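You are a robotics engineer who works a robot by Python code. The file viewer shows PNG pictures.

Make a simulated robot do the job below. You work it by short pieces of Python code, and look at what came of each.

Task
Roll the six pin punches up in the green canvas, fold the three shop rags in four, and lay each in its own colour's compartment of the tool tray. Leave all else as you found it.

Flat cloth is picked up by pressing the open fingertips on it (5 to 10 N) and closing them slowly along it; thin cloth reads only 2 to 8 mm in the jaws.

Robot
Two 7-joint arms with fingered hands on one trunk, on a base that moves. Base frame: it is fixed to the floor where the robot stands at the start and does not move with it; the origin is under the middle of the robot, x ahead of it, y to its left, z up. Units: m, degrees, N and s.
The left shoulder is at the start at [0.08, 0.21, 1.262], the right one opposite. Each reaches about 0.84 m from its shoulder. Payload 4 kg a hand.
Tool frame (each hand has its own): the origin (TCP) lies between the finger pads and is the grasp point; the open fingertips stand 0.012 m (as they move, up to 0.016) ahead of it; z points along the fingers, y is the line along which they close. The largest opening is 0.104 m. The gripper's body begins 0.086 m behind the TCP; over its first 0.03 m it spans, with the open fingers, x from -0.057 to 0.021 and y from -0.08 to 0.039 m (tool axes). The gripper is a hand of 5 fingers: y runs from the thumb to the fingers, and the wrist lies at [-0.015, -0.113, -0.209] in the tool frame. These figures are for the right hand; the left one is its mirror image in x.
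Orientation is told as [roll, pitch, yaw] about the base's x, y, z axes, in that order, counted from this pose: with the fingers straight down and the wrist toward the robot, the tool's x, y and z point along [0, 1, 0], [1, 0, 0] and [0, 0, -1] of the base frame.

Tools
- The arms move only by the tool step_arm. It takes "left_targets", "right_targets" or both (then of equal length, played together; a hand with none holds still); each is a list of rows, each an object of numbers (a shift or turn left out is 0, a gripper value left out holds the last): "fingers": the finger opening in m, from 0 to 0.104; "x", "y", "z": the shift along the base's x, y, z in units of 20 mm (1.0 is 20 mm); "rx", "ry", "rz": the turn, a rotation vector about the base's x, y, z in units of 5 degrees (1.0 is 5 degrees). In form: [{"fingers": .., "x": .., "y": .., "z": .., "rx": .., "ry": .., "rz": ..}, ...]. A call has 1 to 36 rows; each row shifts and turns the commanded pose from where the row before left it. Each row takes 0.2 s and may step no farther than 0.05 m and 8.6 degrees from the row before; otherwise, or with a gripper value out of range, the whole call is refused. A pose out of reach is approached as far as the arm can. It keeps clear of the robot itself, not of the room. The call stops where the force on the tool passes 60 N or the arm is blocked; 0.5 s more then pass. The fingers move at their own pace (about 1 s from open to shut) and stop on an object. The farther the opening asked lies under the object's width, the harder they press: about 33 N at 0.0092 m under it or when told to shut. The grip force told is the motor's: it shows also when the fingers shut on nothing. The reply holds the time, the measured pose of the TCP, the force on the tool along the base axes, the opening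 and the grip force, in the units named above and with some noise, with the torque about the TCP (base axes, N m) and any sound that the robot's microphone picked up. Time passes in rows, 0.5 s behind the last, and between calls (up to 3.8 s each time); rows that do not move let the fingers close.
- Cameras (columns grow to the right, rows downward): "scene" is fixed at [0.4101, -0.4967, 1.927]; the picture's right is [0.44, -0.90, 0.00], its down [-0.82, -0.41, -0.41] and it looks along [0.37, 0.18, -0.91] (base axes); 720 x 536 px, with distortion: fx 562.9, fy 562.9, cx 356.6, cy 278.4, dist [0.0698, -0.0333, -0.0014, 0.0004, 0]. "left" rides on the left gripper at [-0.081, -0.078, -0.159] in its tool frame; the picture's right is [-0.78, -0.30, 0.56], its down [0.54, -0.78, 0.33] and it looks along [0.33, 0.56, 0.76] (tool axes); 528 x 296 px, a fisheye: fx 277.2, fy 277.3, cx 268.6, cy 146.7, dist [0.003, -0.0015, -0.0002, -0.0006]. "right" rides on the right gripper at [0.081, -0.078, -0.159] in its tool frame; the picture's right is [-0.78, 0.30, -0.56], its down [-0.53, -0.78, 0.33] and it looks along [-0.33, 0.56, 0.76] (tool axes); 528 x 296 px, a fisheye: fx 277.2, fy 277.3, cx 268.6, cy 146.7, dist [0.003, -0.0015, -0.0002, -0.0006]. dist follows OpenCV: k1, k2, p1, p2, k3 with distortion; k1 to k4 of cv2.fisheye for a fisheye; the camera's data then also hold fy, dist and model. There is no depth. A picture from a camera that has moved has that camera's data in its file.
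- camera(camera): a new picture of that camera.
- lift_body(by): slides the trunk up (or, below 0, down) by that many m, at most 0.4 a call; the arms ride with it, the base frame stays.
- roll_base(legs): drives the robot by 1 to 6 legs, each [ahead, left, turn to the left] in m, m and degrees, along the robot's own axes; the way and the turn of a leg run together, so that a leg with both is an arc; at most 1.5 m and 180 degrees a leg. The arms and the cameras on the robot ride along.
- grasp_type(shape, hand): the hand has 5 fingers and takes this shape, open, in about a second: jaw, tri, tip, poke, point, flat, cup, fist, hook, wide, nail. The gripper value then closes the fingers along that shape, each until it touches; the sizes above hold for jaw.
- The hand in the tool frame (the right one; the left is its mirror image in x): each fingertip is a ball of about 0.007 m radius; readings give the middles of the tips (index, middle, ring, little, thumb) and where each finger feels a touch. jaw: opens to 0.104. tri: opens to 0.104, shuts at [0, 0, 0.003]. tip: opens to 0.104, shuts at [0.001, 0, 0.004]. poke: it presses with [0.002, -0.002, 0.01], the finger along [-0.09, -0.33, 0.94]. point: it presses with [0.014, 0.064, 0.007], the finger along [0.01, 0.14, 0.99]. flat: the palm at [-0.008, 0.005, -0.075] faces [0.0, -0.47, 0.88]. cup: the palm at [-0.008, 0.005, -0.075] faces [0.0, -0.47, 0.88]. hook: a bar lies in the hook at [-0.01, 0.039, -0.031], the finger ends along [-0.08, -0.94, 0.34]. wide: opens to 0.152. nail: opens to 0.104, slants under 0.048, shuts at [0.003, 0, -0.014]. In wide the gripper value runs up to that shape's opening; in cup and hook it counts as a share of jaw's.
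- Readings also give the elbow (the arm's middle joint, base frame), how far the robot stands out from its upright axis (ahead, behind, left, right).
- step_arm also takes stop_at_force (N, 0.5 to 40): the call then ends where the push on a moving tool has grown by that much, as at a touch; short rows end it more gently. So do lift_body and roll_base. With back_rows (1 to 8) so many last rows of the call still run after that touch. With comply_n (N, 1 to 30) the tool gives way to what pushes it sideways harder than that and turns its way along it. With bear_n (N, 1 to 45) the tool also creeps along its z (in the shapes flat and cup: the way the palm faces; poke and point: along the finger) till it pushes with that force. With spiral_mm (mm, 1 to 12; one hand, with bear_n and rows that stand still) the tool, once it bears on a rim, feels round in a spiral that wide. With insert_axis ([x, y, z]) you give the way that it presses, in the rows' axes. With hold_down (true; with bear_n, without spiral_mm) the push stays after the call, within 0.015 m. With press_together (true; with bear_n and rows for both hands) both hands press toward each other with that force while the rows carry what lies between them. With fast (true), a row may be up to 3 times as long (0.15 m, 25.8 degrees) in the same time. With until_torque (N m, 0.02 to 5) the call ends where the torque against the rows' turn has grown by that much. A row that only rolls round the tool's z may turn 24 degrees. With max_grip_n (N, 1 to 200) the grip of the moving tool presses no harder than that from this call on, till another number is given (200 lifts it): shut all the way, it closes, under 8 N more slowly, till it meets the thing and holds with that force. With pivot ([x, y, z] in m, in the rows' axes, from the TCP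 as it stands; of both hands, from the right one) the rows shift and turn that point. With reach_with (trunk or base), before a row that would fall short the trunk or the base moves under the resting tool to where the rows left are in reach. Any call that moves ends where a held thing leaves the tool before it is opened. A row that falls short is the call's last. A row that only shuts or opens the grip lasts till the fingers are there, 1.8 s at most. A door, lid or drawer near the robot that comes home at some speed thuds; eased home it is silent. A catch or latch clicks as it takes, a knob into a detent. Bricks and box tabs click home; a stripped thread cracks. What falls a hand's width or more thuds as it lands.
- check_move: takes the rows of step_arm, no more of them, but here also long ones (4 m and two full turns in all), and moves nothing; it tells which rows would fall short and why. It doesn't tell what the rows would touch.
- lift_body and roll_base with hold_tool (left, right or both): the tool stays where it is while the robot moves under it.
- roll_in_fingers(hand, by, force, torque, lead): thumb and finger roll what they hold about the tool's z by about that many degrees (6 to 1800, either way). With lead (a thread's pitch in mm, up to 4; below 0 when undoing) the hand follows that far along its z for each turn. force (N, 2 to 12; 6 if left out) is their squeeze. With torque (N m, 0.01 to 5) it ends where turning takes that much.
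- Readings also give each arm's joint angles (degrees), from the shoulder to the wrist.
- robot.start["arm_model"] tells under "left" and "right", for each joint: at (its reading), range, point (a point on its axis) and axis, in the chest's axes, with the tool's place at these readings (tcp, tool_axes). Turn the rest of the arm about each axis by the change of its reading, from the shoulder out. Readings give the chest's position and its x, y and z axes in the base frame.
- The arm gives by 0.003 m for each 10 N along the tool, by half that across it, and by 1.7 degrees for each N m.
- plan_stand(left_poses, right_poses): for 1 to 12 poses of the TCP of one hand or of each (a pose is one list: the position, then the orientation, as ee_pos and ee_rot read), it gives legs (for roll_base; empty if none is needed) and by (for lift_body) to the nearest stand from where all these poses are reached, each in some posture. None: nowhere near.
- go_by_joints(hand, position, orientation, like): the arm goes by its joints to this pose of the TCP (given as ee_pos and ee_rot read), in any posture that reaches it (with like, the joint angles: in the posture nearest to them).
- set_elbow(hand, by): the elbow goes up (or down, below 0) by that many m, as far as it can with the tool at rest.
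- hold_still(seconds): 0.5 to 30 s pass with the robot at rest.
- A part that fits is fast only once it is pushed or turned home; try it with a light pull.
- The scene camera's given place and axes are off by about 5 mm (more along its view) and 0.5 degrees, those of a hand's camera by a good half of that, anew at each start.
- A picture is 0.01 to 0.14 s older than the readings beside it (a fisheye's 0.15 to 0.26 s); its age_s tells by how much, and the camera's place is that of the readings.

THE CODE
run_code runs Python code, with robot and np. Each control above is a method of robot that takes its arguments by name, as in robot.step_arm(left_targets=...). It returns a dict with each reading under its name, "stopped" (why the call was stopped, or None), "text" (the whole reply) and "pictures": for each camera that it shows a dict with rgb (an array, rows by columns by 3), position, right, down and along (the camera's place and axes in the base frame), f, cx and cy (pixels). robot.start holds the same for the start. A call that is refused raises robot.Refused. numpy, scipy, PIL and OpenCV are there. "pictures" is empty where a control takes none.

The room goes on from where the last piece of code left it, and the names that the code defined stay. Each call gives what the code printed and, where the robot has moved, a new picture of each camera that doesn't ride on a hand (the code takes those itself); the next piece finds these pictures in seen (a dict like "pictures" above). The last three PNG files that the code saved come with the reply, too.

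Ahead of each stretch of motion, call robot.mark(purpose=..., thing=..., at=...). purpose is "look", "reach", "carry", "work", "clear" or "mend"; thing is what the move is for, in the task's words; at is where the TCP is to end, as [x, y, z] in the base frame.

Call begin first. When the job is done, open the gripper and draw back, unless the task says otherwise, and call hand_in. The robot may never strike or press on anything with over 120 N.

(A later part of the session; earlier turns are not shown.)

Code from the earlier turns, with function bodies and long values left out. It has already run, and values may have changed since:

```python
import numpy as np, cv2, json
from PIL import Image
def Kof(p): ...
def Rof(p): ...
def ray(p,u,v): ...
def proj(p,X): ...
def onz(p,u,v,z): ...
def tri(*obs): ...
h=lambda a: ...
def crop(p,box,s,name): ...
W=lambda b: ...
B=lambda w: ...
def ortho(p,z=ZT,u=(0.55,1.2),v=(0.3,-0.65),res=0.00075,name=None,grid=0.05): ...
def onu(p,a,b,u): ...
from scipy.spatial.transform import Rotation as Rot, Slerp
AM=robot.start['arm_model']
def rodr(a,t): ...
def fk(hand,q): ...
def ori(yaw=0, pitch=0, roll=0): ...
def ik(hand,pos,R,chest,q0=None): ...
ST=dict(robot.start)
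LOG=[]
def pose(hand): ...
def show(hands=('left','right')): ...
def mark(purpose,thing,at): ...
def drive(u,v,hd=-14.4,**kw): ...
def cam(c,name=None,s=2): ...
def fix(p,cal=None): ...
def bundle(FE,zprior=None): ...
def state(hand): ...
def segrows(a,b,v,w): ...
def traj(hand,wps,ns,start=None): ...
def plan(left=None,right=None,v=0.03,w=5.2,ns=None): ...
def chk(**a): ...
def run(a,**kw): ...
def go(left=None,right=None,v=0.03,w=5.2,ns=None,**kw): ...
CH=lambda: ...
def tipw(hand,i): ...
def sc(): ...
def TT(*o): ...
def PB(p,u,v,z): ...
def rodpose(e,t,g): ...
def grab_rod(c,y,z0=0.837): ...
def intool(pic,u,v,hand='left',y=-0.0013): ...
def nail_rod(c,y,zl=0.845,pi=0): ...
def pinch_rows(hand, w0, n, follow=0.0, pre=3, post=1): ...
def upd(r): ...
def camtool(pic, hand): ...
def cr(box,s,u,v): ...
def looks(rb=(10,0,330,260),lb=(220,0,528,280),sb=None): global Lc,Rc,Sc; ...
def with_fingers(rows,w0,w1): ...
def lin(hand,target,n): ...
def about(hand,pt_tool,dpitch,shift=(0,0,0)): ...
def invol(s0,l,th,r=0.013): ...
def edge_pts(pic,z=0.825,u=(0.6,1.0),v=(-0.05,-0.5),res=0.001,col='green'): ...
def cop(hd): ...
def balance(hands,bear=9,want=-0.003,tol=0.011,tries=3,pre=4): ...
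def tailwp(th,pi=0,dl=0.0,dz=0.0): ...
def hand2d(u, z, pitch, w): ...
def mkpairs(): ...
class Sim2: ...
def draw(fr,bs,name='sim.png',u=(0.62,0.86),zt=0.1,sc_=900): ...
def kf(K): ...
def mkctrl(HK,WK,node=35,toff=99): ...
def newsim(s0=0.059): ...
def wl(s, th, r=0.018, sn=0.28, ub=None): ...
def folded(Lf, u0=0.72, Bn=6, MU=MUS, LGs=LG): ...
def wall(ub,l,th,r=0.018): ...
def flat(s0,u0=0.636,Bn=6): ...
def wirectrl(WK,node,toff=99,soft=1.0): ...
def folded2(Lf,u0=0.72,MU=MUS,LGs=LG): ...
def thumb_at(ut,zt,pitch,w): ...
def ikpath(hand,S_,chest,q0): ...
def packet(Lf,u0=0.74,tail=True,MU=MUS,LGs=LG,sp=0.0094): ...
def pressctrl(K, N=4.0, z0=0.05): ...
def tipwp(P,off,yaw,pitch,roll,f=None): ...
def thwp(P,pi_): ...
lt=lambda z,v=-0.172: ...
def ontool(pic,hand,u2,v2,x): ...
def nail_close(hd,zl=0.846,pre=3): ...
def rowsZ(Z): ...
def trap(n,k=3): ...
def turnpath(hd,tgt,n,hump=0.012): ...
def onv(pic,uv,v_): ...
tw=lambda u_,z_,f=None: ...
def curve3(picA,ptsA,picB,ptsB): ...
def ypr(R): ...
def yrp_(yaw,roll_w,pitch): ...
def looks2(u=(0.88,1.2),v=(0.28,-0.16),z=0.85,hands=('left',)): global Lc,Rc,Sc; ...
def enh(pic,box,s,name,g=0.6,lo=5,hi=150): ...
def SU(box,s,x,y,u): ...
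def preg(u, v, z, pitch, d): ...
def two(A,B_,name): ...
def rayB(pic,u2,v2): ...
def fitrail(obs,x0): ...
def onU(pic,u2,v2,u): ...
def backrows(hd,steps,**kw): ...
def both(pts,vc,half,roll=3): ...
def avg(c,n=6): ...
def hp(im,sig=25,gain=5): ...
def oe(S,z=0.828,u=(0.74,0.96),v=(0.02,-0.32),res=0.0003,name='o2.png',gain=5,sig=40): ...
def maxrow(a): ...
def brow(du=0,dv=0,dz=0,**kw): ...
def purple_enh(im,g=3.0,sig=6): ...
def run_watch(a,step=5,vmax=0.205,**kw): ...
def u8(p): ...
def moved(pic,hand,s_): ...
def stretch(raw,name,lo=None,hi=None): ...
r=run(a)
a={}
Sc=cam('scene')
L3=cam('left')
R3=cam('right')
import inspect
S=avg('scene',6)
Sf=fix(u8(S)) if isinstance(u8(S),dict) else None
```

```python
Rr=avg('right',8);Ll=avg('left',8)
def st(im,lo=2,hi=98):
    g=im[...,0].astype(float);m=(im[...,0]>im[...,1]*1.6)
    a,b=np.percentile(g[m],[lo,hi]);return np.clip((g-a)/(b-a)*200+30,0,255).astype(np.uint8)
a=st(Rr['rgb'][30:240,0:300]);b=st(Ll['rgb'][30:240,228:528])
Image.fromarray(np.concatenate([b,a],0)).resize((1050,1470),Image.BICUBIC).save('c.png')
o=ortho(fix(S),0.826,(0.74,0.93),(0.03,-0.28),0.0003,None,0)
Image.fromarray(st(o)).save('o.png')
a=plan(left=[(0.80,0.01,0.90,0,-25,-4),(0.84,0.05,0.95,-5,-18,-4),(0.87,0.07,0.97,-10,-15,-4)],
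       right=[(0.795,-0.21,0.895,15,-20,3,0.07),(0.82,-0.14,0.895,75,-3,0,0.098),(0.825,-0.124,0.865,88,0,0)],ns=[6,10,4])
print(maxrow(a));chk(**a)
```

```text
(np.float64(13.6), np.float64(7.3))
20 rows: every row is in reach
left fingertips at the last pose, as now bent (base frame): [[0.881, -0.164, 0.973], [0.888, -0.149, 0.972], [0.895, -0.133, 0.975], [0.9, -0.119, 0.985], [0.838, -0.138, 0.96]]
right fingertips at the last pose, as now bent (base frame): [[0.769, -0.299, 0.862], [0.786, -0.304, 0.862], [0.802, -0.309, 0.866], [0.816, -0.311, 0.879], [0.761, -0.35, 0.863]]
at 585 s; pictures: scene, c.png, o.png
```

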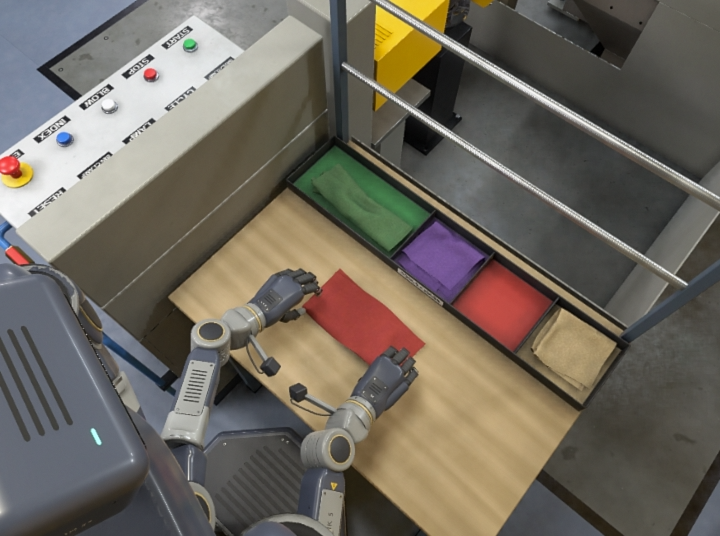

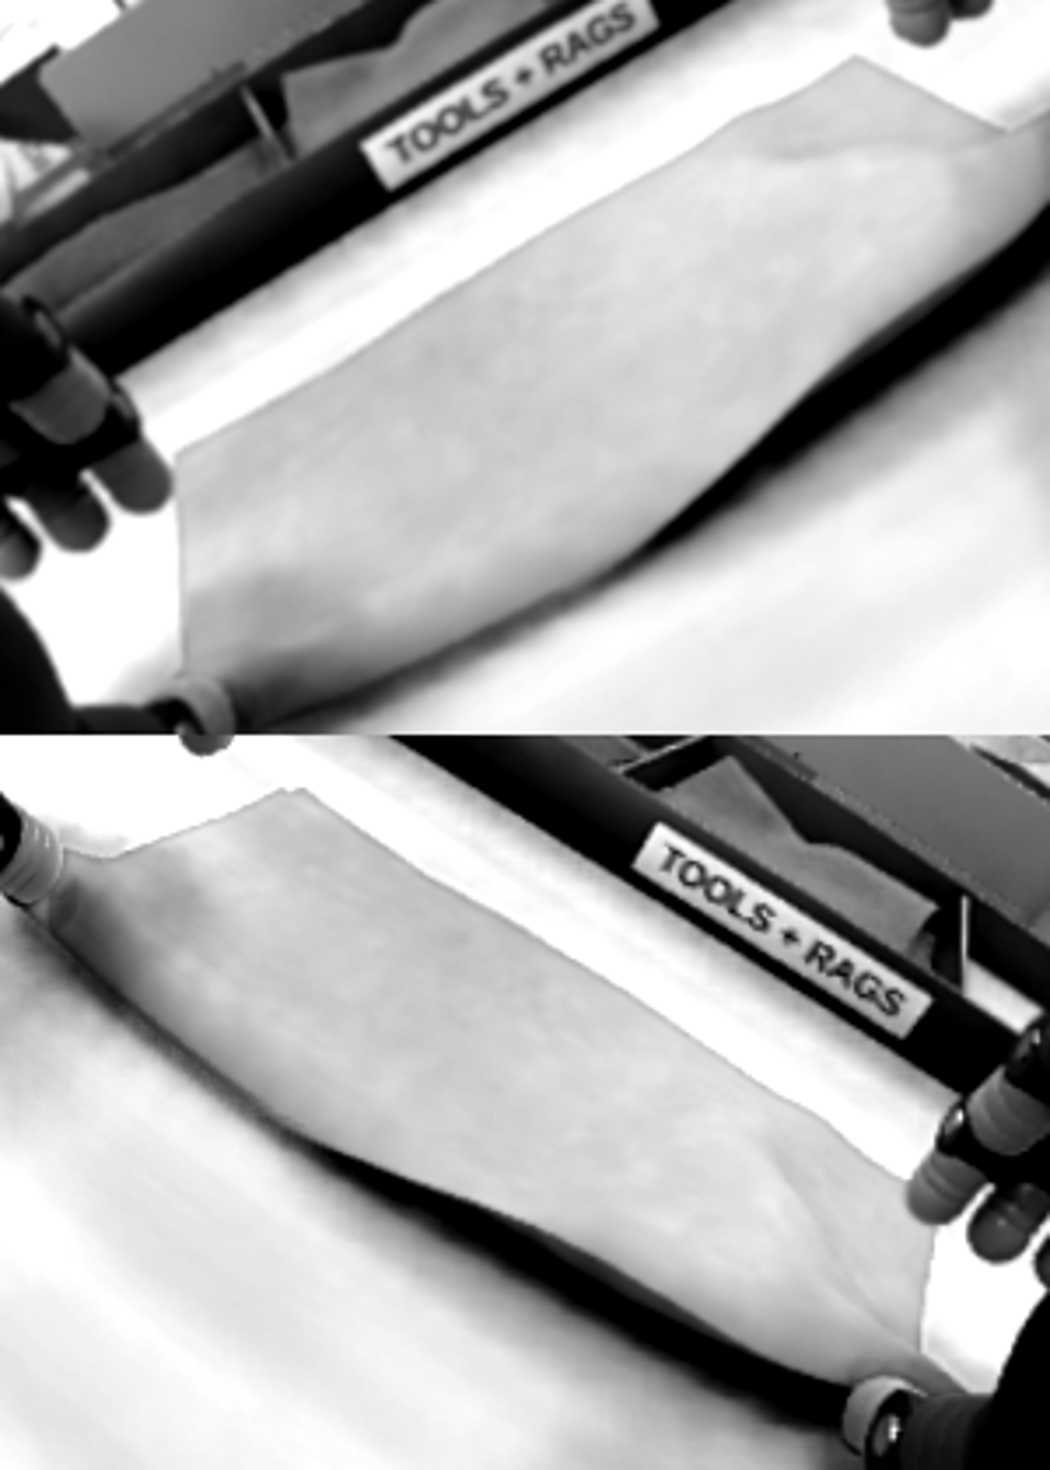

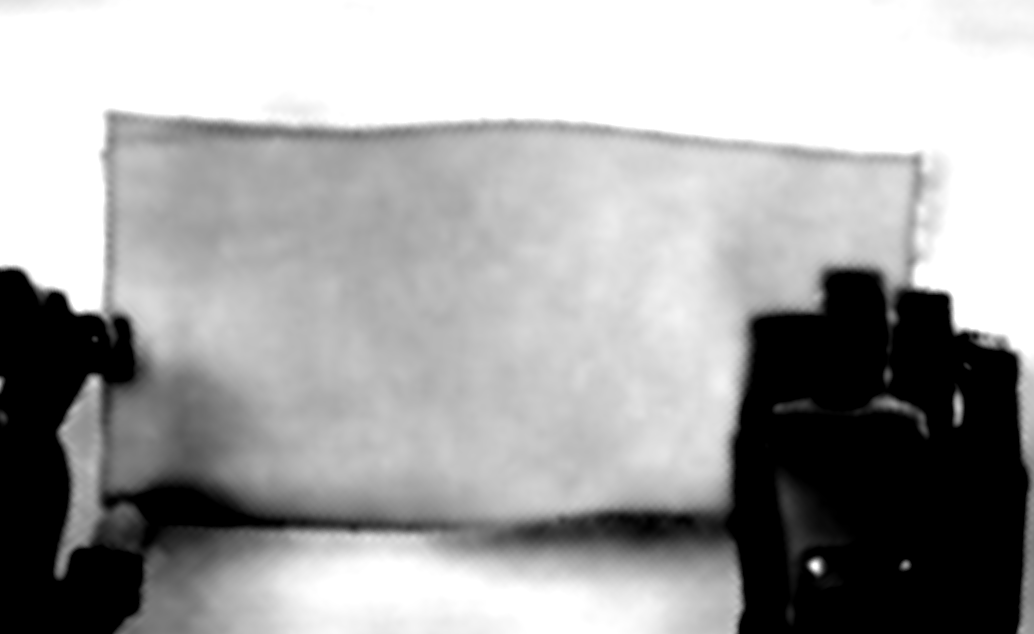

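```python
a=plan(left=[(0.788,0.0,0.895,0,-26,-4),(0.82,0.05,0.94,-5,-18,-4),(0.83,0.07,0.955,-10,-15,-4)],
       right=[(0.79,-0.215,0.892,14,-21,3),(0.82,-0.138,0.893,76,-3,0,0.098),(0.825,-0.124,0.862,88,0,0)],ns=[6,10,4])
print(maxrow(a));r=chk(**a)
if 'every row' in r['text']:
    mark('reach','red shop rag',(0.825,-0.124,0.835))
    ok=run_watch(a,step=7);show()
    S=avg('scene',4);ortho(fix(u8(S)),0.826,(0.70,0.98),(0.08,-0.34),0.0004,'ortho.png',0.05)
    two(cam('left'),cam('right'),'hands.png')
```

```text
(np.float64(11.7), np.float64(7.7))
20 rows: every row is in reach
left fingertips at the last pose, as now bent (base frame): [[0.842, -0.155, 0.958], [0.849, -0.139, 0.957], [0.857, -0.124, 0.96], [0.861, -0.109, 0.97], [0.799, -0.129, 0.945]]
right fingertips at the last pose, as now bent (base frame): [[0.769, -0.299, 0.86], [0.786, -0.304, 0.86], [0.802, -0.309, 0.864], [0.816, -0.311, 0.876], [0.761, -0.349, 0.86]]
  | left joints allow a turn about the tool's z of: [40.0, -50.0] | right joints allow a turn about the tool's z of: [70.0, -130.0] | stops so far: 1
row 20 left elbow [ 0.569 -0.149  1.08 ]
left p [0.8321 0.0711 0.9567] ypr [-10.2 -14.9  -4.2] F [ 0.5 -0.2 -0.9] M [0.01 0.   0.04] w 0.0363 g 0.1 q [-57  55 104 121  -2 -87 -73] elb [ 0.57 -0.15  1.08]
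right p [ 0.8241 -0.1239  0.8636] ypr [87.8 -0.1 -0.2] F [ 0.2  0.7 -0.8] M [-0.    0.01 -0.01] w 0.0956 g 0.1 q [-40  30  35  80  20 -98 -76] elb [ 0.55 -0.25  0.98]
t 589.6 stopped None chest [ 0.3704 -0.1367  1.2456]
at 590 s; pictures: scene, ortho.png, hands.png
```

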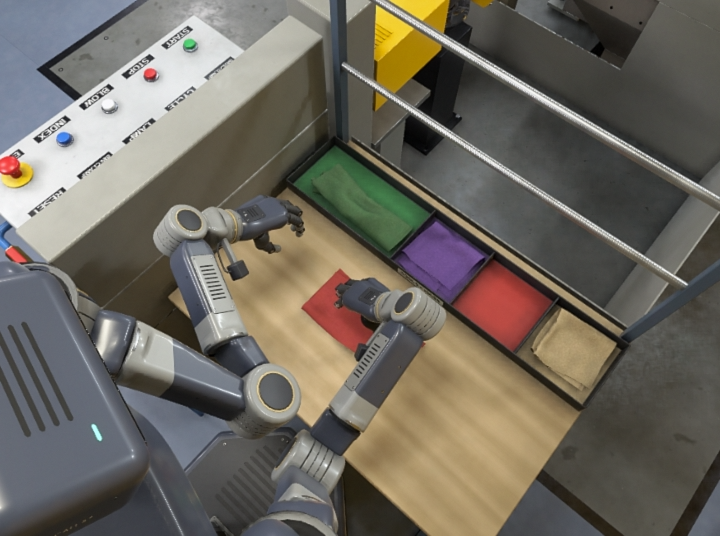

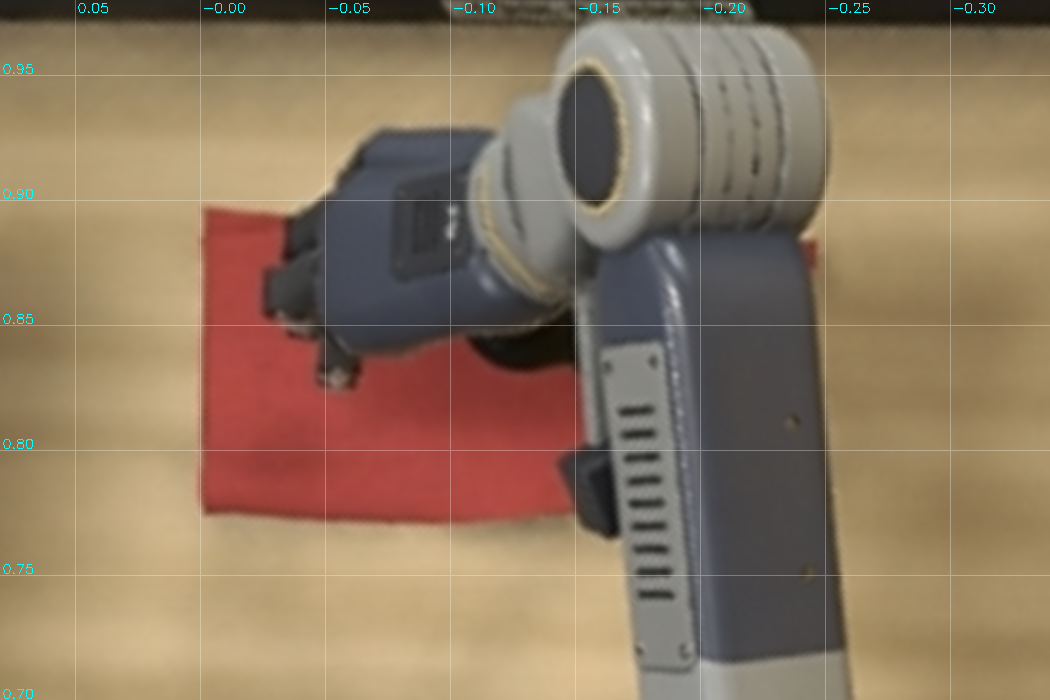

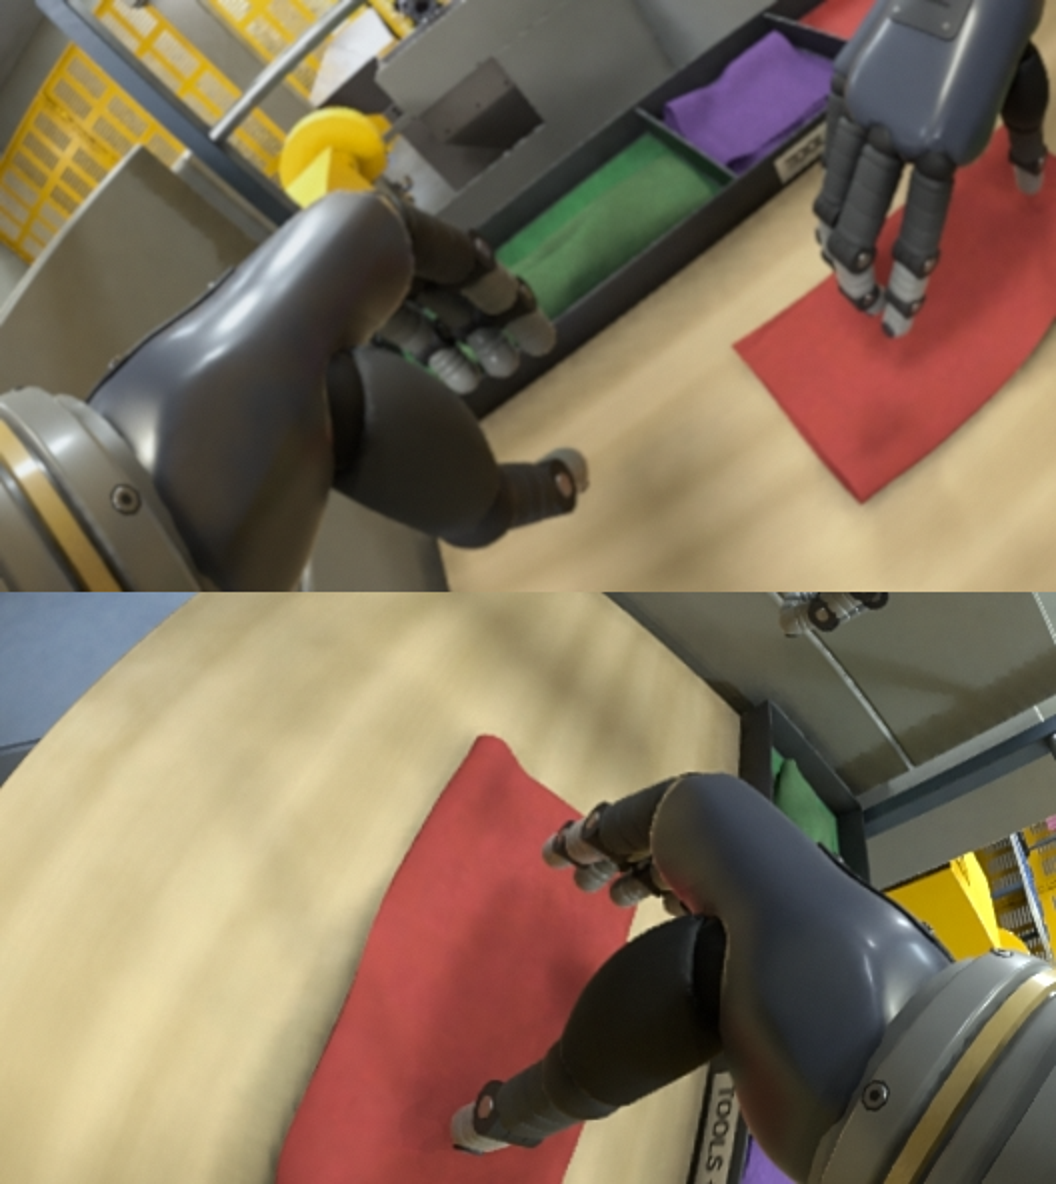

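```python
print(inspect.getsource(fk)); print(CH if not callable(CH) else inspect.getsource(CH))
for hd in ('left','right'):
    print(hd,np.array(AM[hd]['range']))
    q=np.array(ST[hd+'_joint angles'],float);ch=B(ST['chest position'])
    p,Rq,pts=fk(hd,q);print(np.round(pts+ch,3),p+ch)
def selfmotion(hd,sgn,n=14,step=8):
    q=np.array(ST[hd+'_joint angles'],float);ch=B(ST['chest position']);p0,R0,_=fk(hd,q);prev=None
    for i in range(n):
        J=np.zeros((6,7))
        p,Rq,pts=fk(hd,q)
        for j in range(7):
            d=q.copy();d[j]+=0.1;p2,R2,_=fk(hd,d);J[:3,j]=(p2-p)/0.1;J[3:,j]=Rot.from_matrix(R2@Rq.T).as_rotvec()/0.1*0.3
        nv=np.linalg.svd(J)[2][-1]
        if prev is None: nv*=np.sign(nv[2])*sgn
        elif nv@prev<0: nv=-nv
        prev=nv
        q,ep,er,pts=ik(hd,p0+ch,R0,ch,q+nv*step)
        print(np.round(q).astype(int),round(ep,1),np.round(pts[3],3))
selfmotion('left',-1,16,12)
```

```text
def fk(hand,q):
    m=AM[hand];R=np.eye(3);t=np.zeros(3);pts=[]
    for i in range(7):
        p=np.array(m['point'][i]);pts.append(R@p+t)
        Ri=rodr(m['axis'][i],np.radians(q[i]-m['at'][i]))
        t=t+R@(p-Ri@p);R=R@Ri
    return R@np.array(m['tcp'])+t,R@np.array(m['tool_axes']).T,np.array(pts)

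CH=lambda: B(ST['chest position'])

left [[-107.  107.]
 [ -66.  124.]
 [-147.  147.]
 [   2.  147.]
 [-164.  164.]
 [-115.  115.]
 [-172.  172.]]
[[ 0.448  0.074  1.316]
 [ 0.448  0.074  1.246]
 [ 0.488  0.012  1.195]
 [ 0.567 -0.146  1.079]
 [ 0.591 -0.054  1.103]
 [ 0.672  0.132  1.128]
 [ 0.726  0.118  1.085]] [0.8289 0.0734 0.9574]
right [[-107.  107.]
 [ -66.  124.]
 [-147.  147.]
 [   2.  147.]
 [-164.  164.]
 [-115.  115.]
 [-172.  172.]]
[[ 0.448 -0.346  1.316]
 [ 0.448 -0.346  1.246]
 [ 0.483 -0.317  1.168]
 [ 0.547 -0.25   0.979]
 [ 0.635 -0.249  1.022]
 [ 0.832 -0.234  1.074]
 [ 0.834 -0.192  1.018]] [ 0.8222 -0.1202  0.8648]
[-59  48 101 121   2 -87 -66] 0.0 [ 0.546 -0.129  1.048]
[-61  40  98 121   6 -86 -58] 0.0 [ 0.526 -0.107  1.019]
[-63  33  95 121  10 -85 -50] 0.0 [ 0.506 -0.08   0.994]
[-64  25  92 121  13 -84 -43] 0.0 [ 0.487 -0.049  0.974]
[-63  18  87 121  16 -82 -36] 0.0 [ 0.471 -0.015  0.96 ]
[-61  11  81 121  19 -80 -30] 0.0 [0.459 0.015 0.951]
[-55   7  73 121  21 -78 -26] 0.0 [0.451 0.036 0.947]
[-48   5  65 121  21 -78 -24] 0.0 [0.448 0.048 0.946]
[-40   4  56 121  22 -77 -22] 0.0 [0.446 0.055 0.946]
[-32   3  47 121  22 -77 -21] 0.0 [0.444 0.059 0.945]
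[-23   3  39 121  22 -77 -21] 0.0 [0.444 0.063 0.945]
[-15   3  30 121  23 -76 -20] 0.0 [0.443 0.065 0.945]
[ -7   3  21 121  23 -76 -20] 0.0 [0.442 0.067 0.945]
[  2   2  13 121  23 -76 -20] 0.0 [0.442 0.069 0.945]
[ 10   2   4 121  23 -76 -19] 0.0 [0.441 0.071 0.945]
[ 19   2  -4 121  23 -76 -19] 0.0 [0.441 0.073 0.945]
at 590 s; pictures: none, as the robot has not moved
```

```python
mark('clear','left elbow out of the right arm\'s way',pose('left')[0])
r=upd(robot.set_elbow(hand='left',by=-0.12));print(r['text'][:300]);show()
```

```text
clock: 591.1
left_ee_pos: [0.8237, -0.1376, 0.957]
left_ee_rot: [-4.2, -14.9, -24.6]
left_wrist_force: [-0.2, -0.7, -0.3]
left_moment: [0.01, -0.02, 0.03]
left_gripper_width: 0.0363
left_grasp_force: 0.0
left_shape: jaw
left_fingertips: [[-0.0061, 0.025, 0.0041], [0.0112, 0.0249, 0.0038], [0.0279, 0
left p [0.832  0.0716 0.957 ] ypr [-10.2 -14.9  -4.2] F [-0.  -0.7 -0.3] M [ 0.01 -0.02  0.03] w 0.0363 g 0.0 q [-63  20  88 121  15 -83 -38] elb [ 0.48 -0.03  0.97]
right p [ 0.824  -0.1235  0.8637] ypr [87.7  0.1 -0.1] F [ 0.2 -0.6 -0.9] M [-0.05 -0.    0.  ] w 0.0956 g 0.1 q [-40  30  35  80  20 -98 -76] elb [ 0.55 -0.25  0.98]
t 591.1 stopped None chest [ 0.3711 -0.1356  1.2463]
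at 591 s; pictures: scene
```

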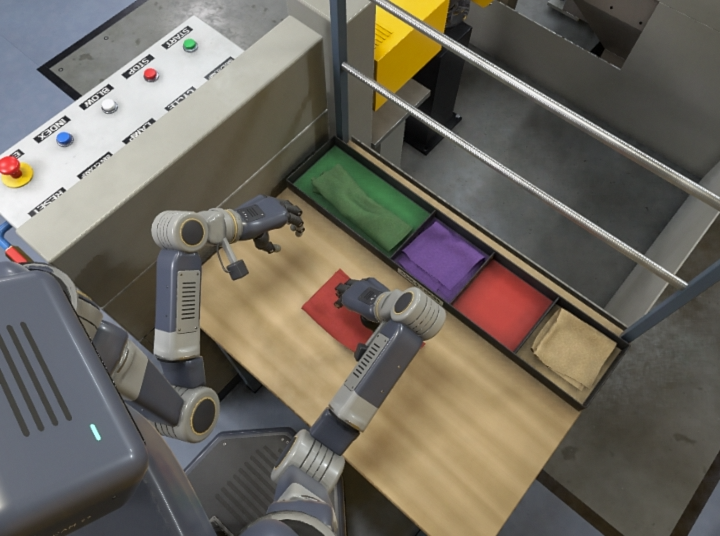

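```python
mark('reach','red shop rag',(0.825,-0.123,0.835))
run(plan(right=[(0.825,-0.123,0.8365,88,0,0)],ns=[4]))
ok=balance(['right'],bear=9,want=-0.004,tol=0.02);show(['right'])
S0=avg('scene',4);L0=avg('left',4);R0_=avg('right',4)
if ok:
    mark('work','red shop rag',(0.825,-0.123,0.835))
    run(dict(right_targets=[dict(fingers=f) for f in (0.091,0.087,0.083)]+[dict(x=0.0)]),bear_n=9,max_grip_n=22);show(['right'])
S1=avg('scene',4);L1=avg('left',4);R1_=avg('right',4)
a=ortho(fix(u8(S0)),0.826,(0.74,0.93),(0.04,-0.30),0.0003,'o0.png',0.05);b=ortho(fix(u8(S1)),0.826,(0.74,0.93),(0.04,-0.30),0.0003,'o1.png',0.05)
Image.fromarray(np.concatenate([np.array(Image.open('o0.png')),np.array(Image.open('o1.png'))],0)).save('o.png')
two(u8(L0),u8(R0_),'h0.png');two(u8(L1),u8(R1_),'h1.png')
```

```text
| right joints allow a turn about the tool's z of: [230.0, -110.0] | stops so far: 1
  | left_mean force: [0.38, 0.0, 0.18] | right_mean force: [-0.89, -0.27, 4.77] | right joints allow a turn about the tool's z of: [230.0, -110.0] | stops so far: 1
cop {'right': np.float64(0.0198)} {'right': array([ 0.8332, 88.2   , -0.8   ])} {'right': None}
  | right joints allow a turn about the tool's z of: [230.0, -110.0] | stops so far: 1
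cop {'right': np.float64(0.0183)} {'right': array([ 0.8333, 88.3   , -1.1   ])} {'right': None}
  | right joints allow a turn about the tool's z of: [230.0, -110.0] | stops so far: 1
cop {'right': np.float64(-0.04)} {'right': array([ 0.8331, 88.2   , -1.4   ])} {'right': None}
  | right joints allow a turn about the tool's z of: [230.0, -110.0] | stops so far: 1
cop {'right': np.float64(-0.0033)} {'right': array([ 0.8331, 88.1   , -1.    ])} {'right': None}
right p [ 0.8257 -0.1227  0.8331] ypr [88.1 -1.  -0.2] F [ 0.5 -1.3  9. ] M [-0.03 -0.04  0.04] w 0.0928 g 0.0 q [-38  29  35  75  22 -93 -80] elb [ 0.54 -0.26  0.97]
t 596.1 stopped None chest [ 0.369  -0.1366  1.2467]
  | left_mean force: [-0.13, 0.04, 0.04] | right_mean force: [-0.05, -0.27, 8.85] | right joints allow a turn about the tool's z of: [230.0, -110.0] | stops so far: 1
right p [ 0.8256 -0.1205  0.8328] ypr [88.  -1.4  0. ] F [-0.3  2.1  4.6] M [0.07 0.01 0.  ] w 0.0449 g 2.6 q [-38  29  35  75  22 -93 -80] elb [ 0.54 -0.26  0.97]
t 597.6 stopped None chest [ 0.3692 -0.1364  1.2466]
at 598 s; pictures: scene, o.png, h0.png, h1.png
```

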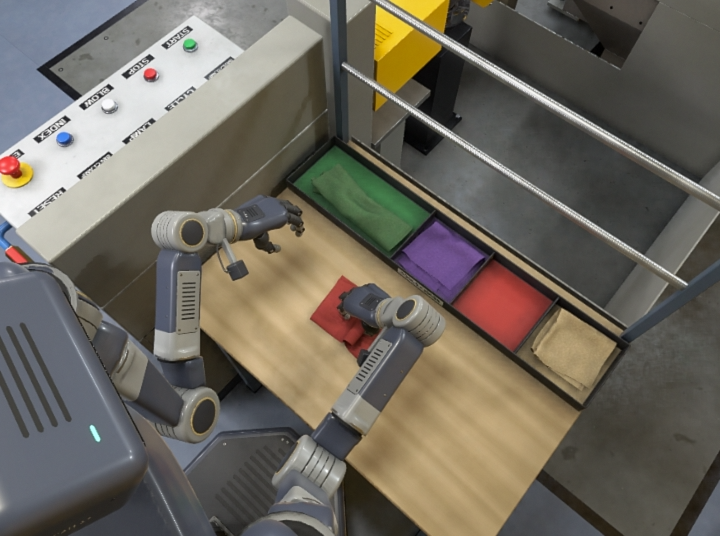

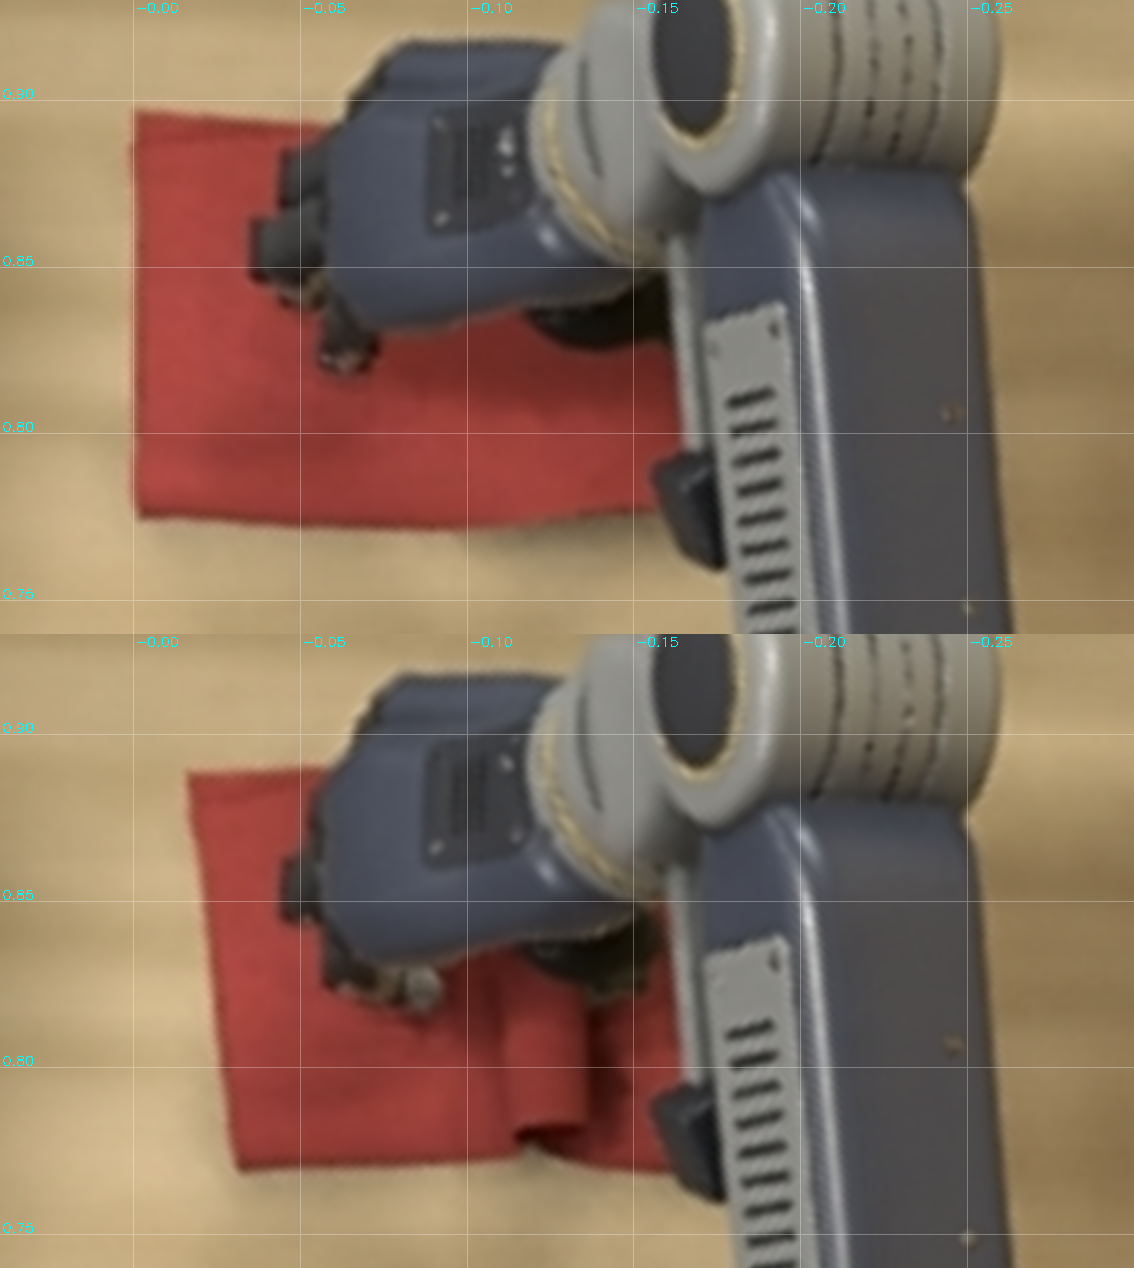

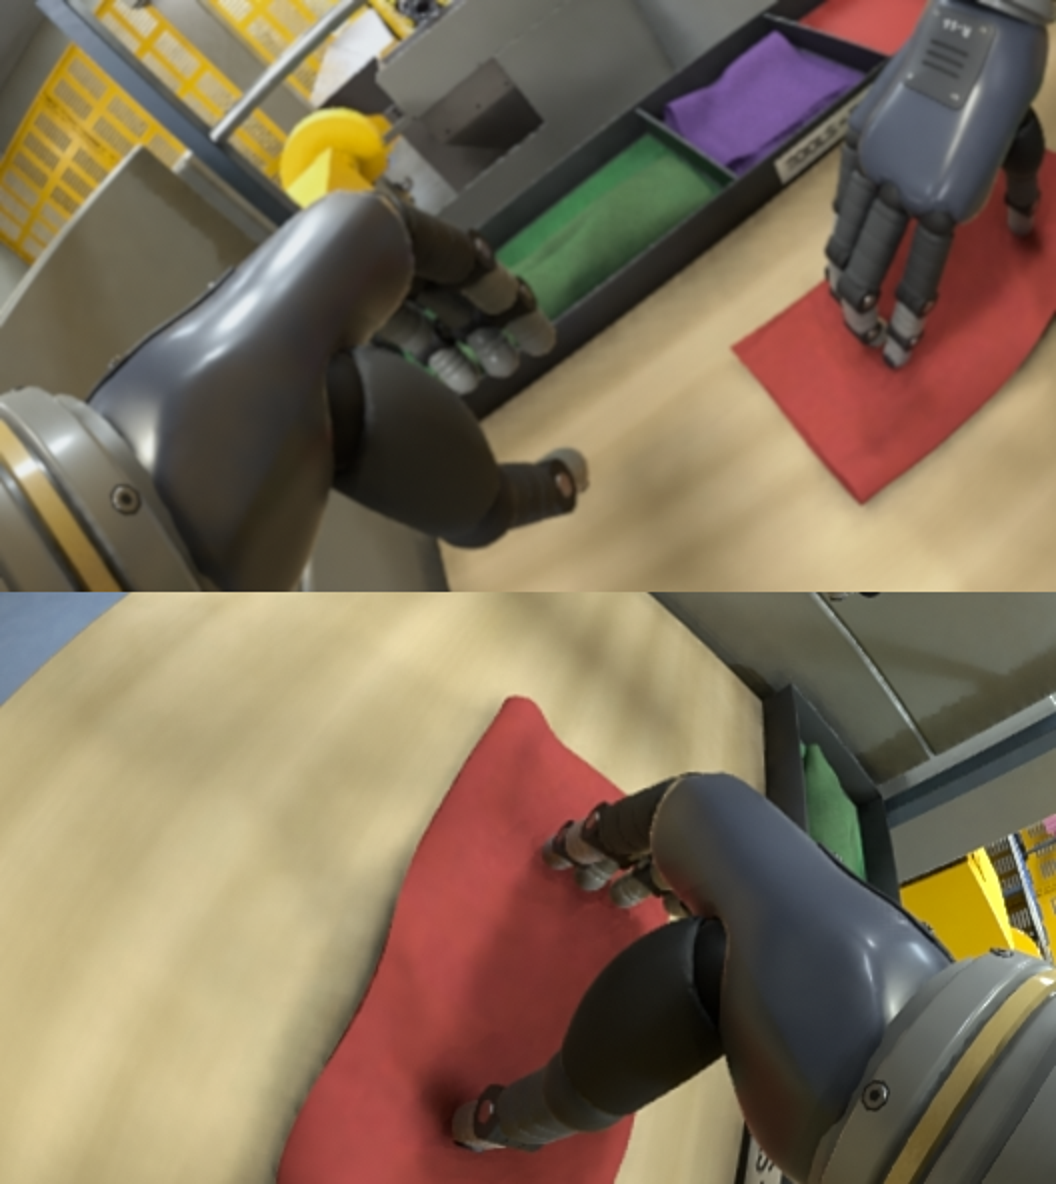

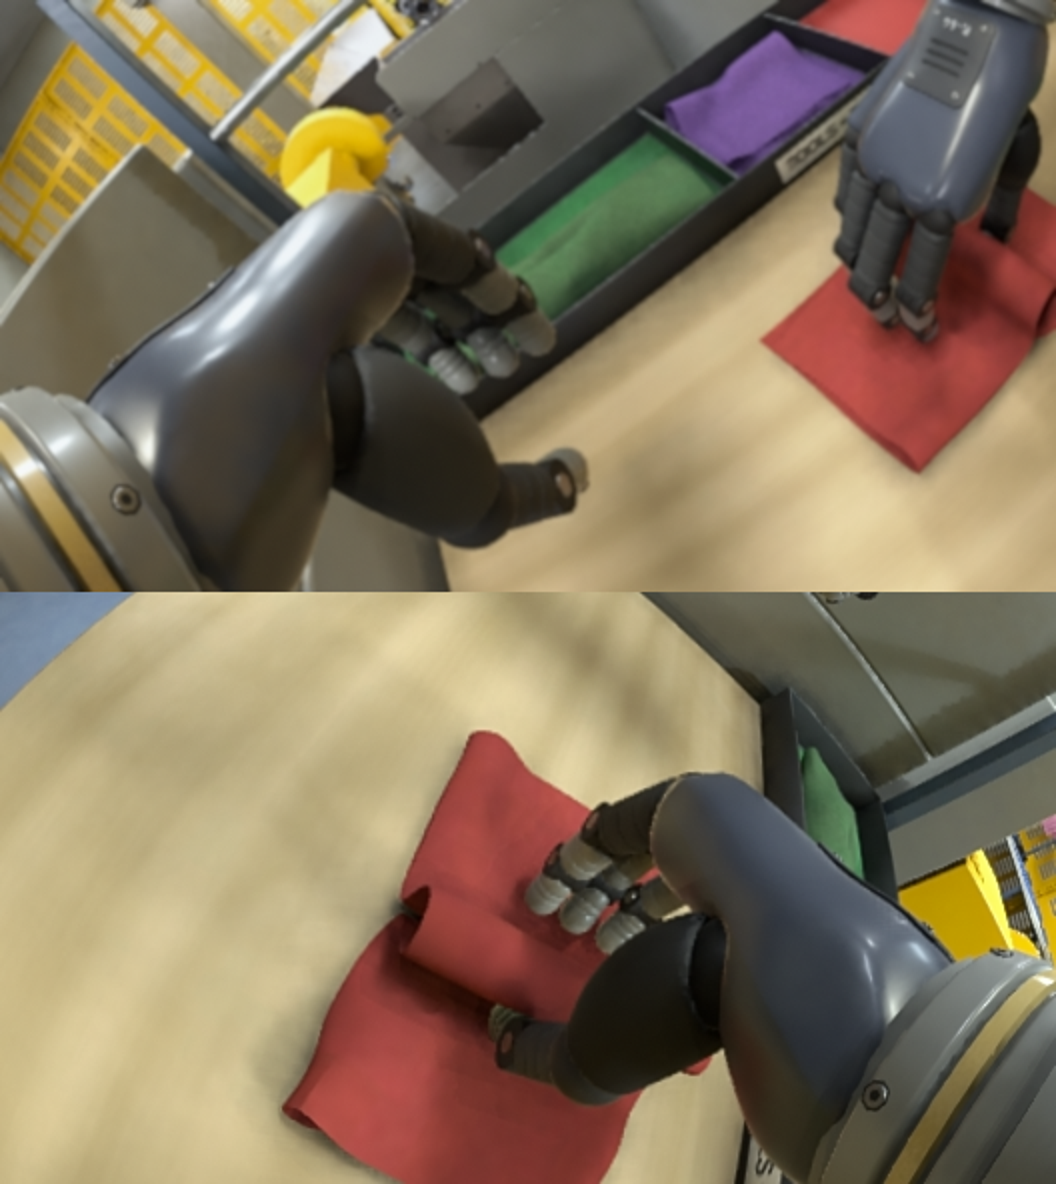

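```python
import re
def g_(t,k):
    m=re.search(k+r': (.*)',t);return m.group(1) if m else None
for t in LOG[-75:]:
    c=float(g_(t,'clock'))
    if 480<c<540 or c>590:
        p=np.array(eval(g_(t,'right_ee_pos')));print(c,np.round(B(p),4),g_(t,'right_ee_rot'),g_(t,'right_gripper_width'),g_(t,'right_grasp_force'),g_(t,'right_wrist_force'),(g_(t,'right_touch') or '')[:80])
print(LOG[-1])
```

```text
484.2 [ 0.8027 -0.2946  0.8447] [3.1, -26.9, -14.3] 0.0046 19.7 [-0.3, -0.3, 0.2] 
485.4 [ 0.7908 -0.2965  0.8408] [2.6, -32.3, -14.5] 0.0046 20.0 [1.4, 2.0, 0.3] 
487.7 [ 0.7819 -0.299   0.8572] [2.8, -32.1, -14.5] 0.0359 0.1 [-0.4, 0.4, 0.2] 
489.4 [ 0.7868 -0.2865  0.8738] [2.5, -24.3, 2.3] 0.0393 0.1 [0.2, 0.7, -0.1] 
490.7 [ 0.7964 -0.2656  0.8842] [1.9, -14.1, 27.8] 0.0393 0.1 [-0.8, -0.6, 0.0] 
494.8 [ 0.8122 -0.2196  0.8726] [1.0, -5.8, 56.2] 0.0393 0.1 [0.2, -0.7, -1.2] 
496.0 [ 0.8221 -0.1908  0.8597] [-0.1, -1.0, 73.9] 0.0393 0.1 [0.3, -0.2, -0.1] 
496.9 [ 0.8225 -0.1885  0.8407] [0.1, -0.3, 75.7] 0.0393 0.2 [0.3, 0.3, -0.2] 
497.6 [ 0.8233 -0.1915  0.8349] [0.1, -0.3, 75.6] 0.0393 0.1 [-0.2, -0.6, -0.2] 
498.6 [ 0.8251 -0.1914  0.8319] [-0.1, -0.1, 75.5] 0.0407 0.1 [-1.3, -1.8, 10.9] 
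499.5 [ 0.8251 -0.1912  0.8318] [-0.2, 0.4, 75.6] 0.0407 0.0 [-0.3, -1.1, 9.6] 
501.6 [ 0.8245 -0.1901  0.8317] [-0.2, 0.3, 75.5] 0.0127 18.5 [0.8, 0.2, 3.6] 
502.9 [ 0.8256 -0.2002  0.8375] [0.0, 0.4, 75.7] 0.0586 0.1 [0.1, 0.0, 0.5] 
503.8 [ 0.8249 -0.2038  0.8338] [-0.4, 0.1, 79.6] 0.0588 0.0 [-0.3, 0.4, 1.3] 
504.7 [ 0.8268 -0.2027  0.8328] [-0.6, 0.0, 79.6] 0.0601 0.2 [-2.2, 0.3, 11.9] 
507.0 [ 0.8271 -0.2026  0.8312] [-0.6, -0.2, 79.6] 0.0271 5.4 [0.3, 2.3, 8.8] 
508.9 [ 0.8256 -0.2044  0.8315] [-0.5, -0.1, 79.5] 0.0103 22.1 [-1.3, -1.8, 9.9] 
511.1 [ 0.8247 -0.2045  0.882 ] [0.0, 0.2, 79.4] 0.0035 22.3 [0.7, -0.2, 0.0] 
515.5 [ 0.8266 -0.2054  0.8536] [-0.1, 0.2, 79.4] 0.0588 0.2 [-0.1, 0.3, 0.0] 
518.9 [ 0.8245 -0.2846  0.8372] [-0.2, 0.1, 74.0] 0.0105 0.1 [-0.4, -0.1, -0.4] 
521.8 [ 0.8255 -0.3024  0.8338] [-0.1, -0.2, 83.5] 0.013 0.1 [1.6, 2.2, 5.0] 
522.8 [ 0.8245 -0.306   0.8452] [0.0, -0.1, 83.5] 0.012 0.1 [-0.4, 0.0, -0.9] 
525.6 [ 0.8179 -0.199   0.836 ] [-0.5, 0.0, 77.9] 0.0964 0.0 [-0.6, 1.4, 0.0] 
526.9 [ 0.8184 -0.1993  0.8309] [-0.5, -0.7, 77.7] 0.0936 0.1 [-0.7, -1.3, 8.3] 
527.6 [ 0.8183 -0.1994  0.8311] [-0.6, -1.0, 77.6] 0.0987 0.1 [0.0, 0.5, 10.3] 
530.0 [ 0.8166 -0.2     0.832 ] [-0.2, -1.1, 77.6] 0.0789 9.8 [-0.2, -1.0, 5.6] 
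532.0 [ 0.8196 -0.2074  0.8396] [-0.1, -1.1, 77.6] 0.0423 0.0 [-0.2, -0.7, 0.4] 
533.3 [ 0.8193 -0.2049  0.8332] [-0.4, -1.3, 77.7] 0.0444 0.0 [0.0, -0.5, 1.3] 
534.3 [ 0.8193 -0.2045  0.833 ] [-0.3, -0.9, 77.6] 0.0434 0.1 [-1.0, 0.5, 10.1] 
535.2 [ 0.8197 -0.2042  0.8337] [-0.1, 0.1, 77.7] 0.0434 0.0 [-0.5, 0.4, 5.2] 
537.4 [ 0.819  -0.2042  0.8325] [-0.2, -2.7, 77.7] 0.012 22.1 [-1.8, 0.3, 7.5] 
539.1 [ 0.8216 -0.2034  0.8834] [-0.1, -2.6, 77.7] 0.005 21.7 [0.8, 0.5, -0.5] 
592.3 [ 0.8246 -0.1233  0.837 ] [-0.1, 0.0, 73.8] 0.0956 0.0 [0.4, 0.5, 0.5] 
593.4 [ 0.8255 -0.1228  0.8332] [-0.4, -0.8, 73.8] 0.095 0.1 [-2.7, -0.7, 8.9] 
594.3 [ 0.8254 -0.1231  0.8333] [-0.5, -1.1, 73.9] 0.0941 0.1 [-1.1, -1.3, 8.1] 
595.2 [ 0.8252 -0.1232  0.8331] [-0.3, -1.4, 73.8] 0.0927 0.2 [-0.1, -0.5, 10.0] 
596.1 [ 0.8257 -0.1227  0.8331] [-0.2, -1.0, 73.7] 0.0928 0.0 [0.2, -1.4, 9.0] 
597.6 [ 0.8256 -0.1205  0.8328] [0.0, -1.4, 73.6] 0.0449 2.6 [0.2, 2.1, 4.6] 
clock: 597.6
left_ee_pos: [0.8235, -0.1377, 0.9572]
left_ee_rot: [-4.3, -15.2, -24.5]
left_wrist_force: [-0.2, 0.8, -0.2]
left_mean force: [-0.13, 0.04, 0.04]
left_moment: [0.01, -0.01, 0.02]
left_gripper_width: 0.0363
left_grasp_force: 0.1
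left_shape: jaw
left_fingertips: [[-0.0061, 0.025, 0.0041], [0.0112, 0.0249, 0.0038], [0.0279, 0.026, 0.0009], [0.0416, 0.0271, -0.0122], [-0.0008, -0.026, 0.0033]]
left_joint angles: [-63.2, 20.5, 88.6, 121.1, 15.1, -82.7, -38.3]
left_elbow: [0.4582, -0.1493, 0.9665]
right_ee_pos: [0.7697, -0.322, 0.8328]
right_ee_rot: [0.0, -1.4, 73.6]
right_wrist_force: [0.2, 2.1, 4.6]
right_mean force: [-0.05, -0.27, 8.85]
right_moment: [0.07, -0.01, 0.0]
right_gripper_width: 0.0449
right_grasp_force: 2.6
right_shape: jaw
right_fingertips: [[0.0053, 0.0325, 0.0042], [-0.0112, 0.0332, 0.0031], [-0.0279, 0.0304, 0.0005], [-0.0424, 0.0305, -0.0118], [0.0012, -0.0192, 0.001]]
right_joint angles: [-38.5, 28.8, 34.8, 74.7, 22.0, -92.8, -79.9]
right_elbow: [0.4611, -0.3841, 0.9738]
right joints allow a turn about the tool's z of: [230.0, -110.0]
trunk travel left (down, up): [-0.621, 0.219]
robot x, y, heading: [0.3229, -0.221, -14.9]
stands out: [0.521, 0.27, 0.323, 0.3]
chest position: [0.3237, -0.2239, 1.2466]
chest axes: [[0.9674, -0.2533, -0.0016], [0.2533, 0.9674, -0.0005], [0.0016, 0.0001, 1.0]]
stops so far: 1
at 598 s; pictures: none, as the robot has not moved
```

```python
def cropn(p,box,s,name=None):
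    im=Image.fromarray(np.clip(p['rgb'],0,255).astype(np.uint8)).crop(box).resize(((box[2]-box[0])*s,(box[3]-box[1])*s),Image.BICUBIC)
    if name: im.save(name)
    return im
def overlay(p,box,s,pts,name):
    im=np.array(cropn(p,box,s))
    for P,c in pts:
        x=proj(fix(p),W(np.array(P,float))[None])[0]
        cv2.circle(im,(int((x[0]+0.5-box[0])*s),int((x[1]+0.5-box[1])*s)),3,c,-1)
    Image.fromarray(im).save(name)
pts=[((0.772,v,z),(255,255,255) if abs(z-0.822)<1e-6 else (0,255,0) if abs(z-0.842)<1e-6 else (0,255,255)) for v in (-0.10,-0.11,-0.12,-0.13,-0.14) for z in (0.822,0.832,0.842,0.852,0.862)]
overlay(R1_,(130,110,380,296),5,pts,'r.png')
overlay(L1,(370,80,528,250),6,pts,'l.png')
```

```text
at 598 s; pictures: r.png, l.png
```

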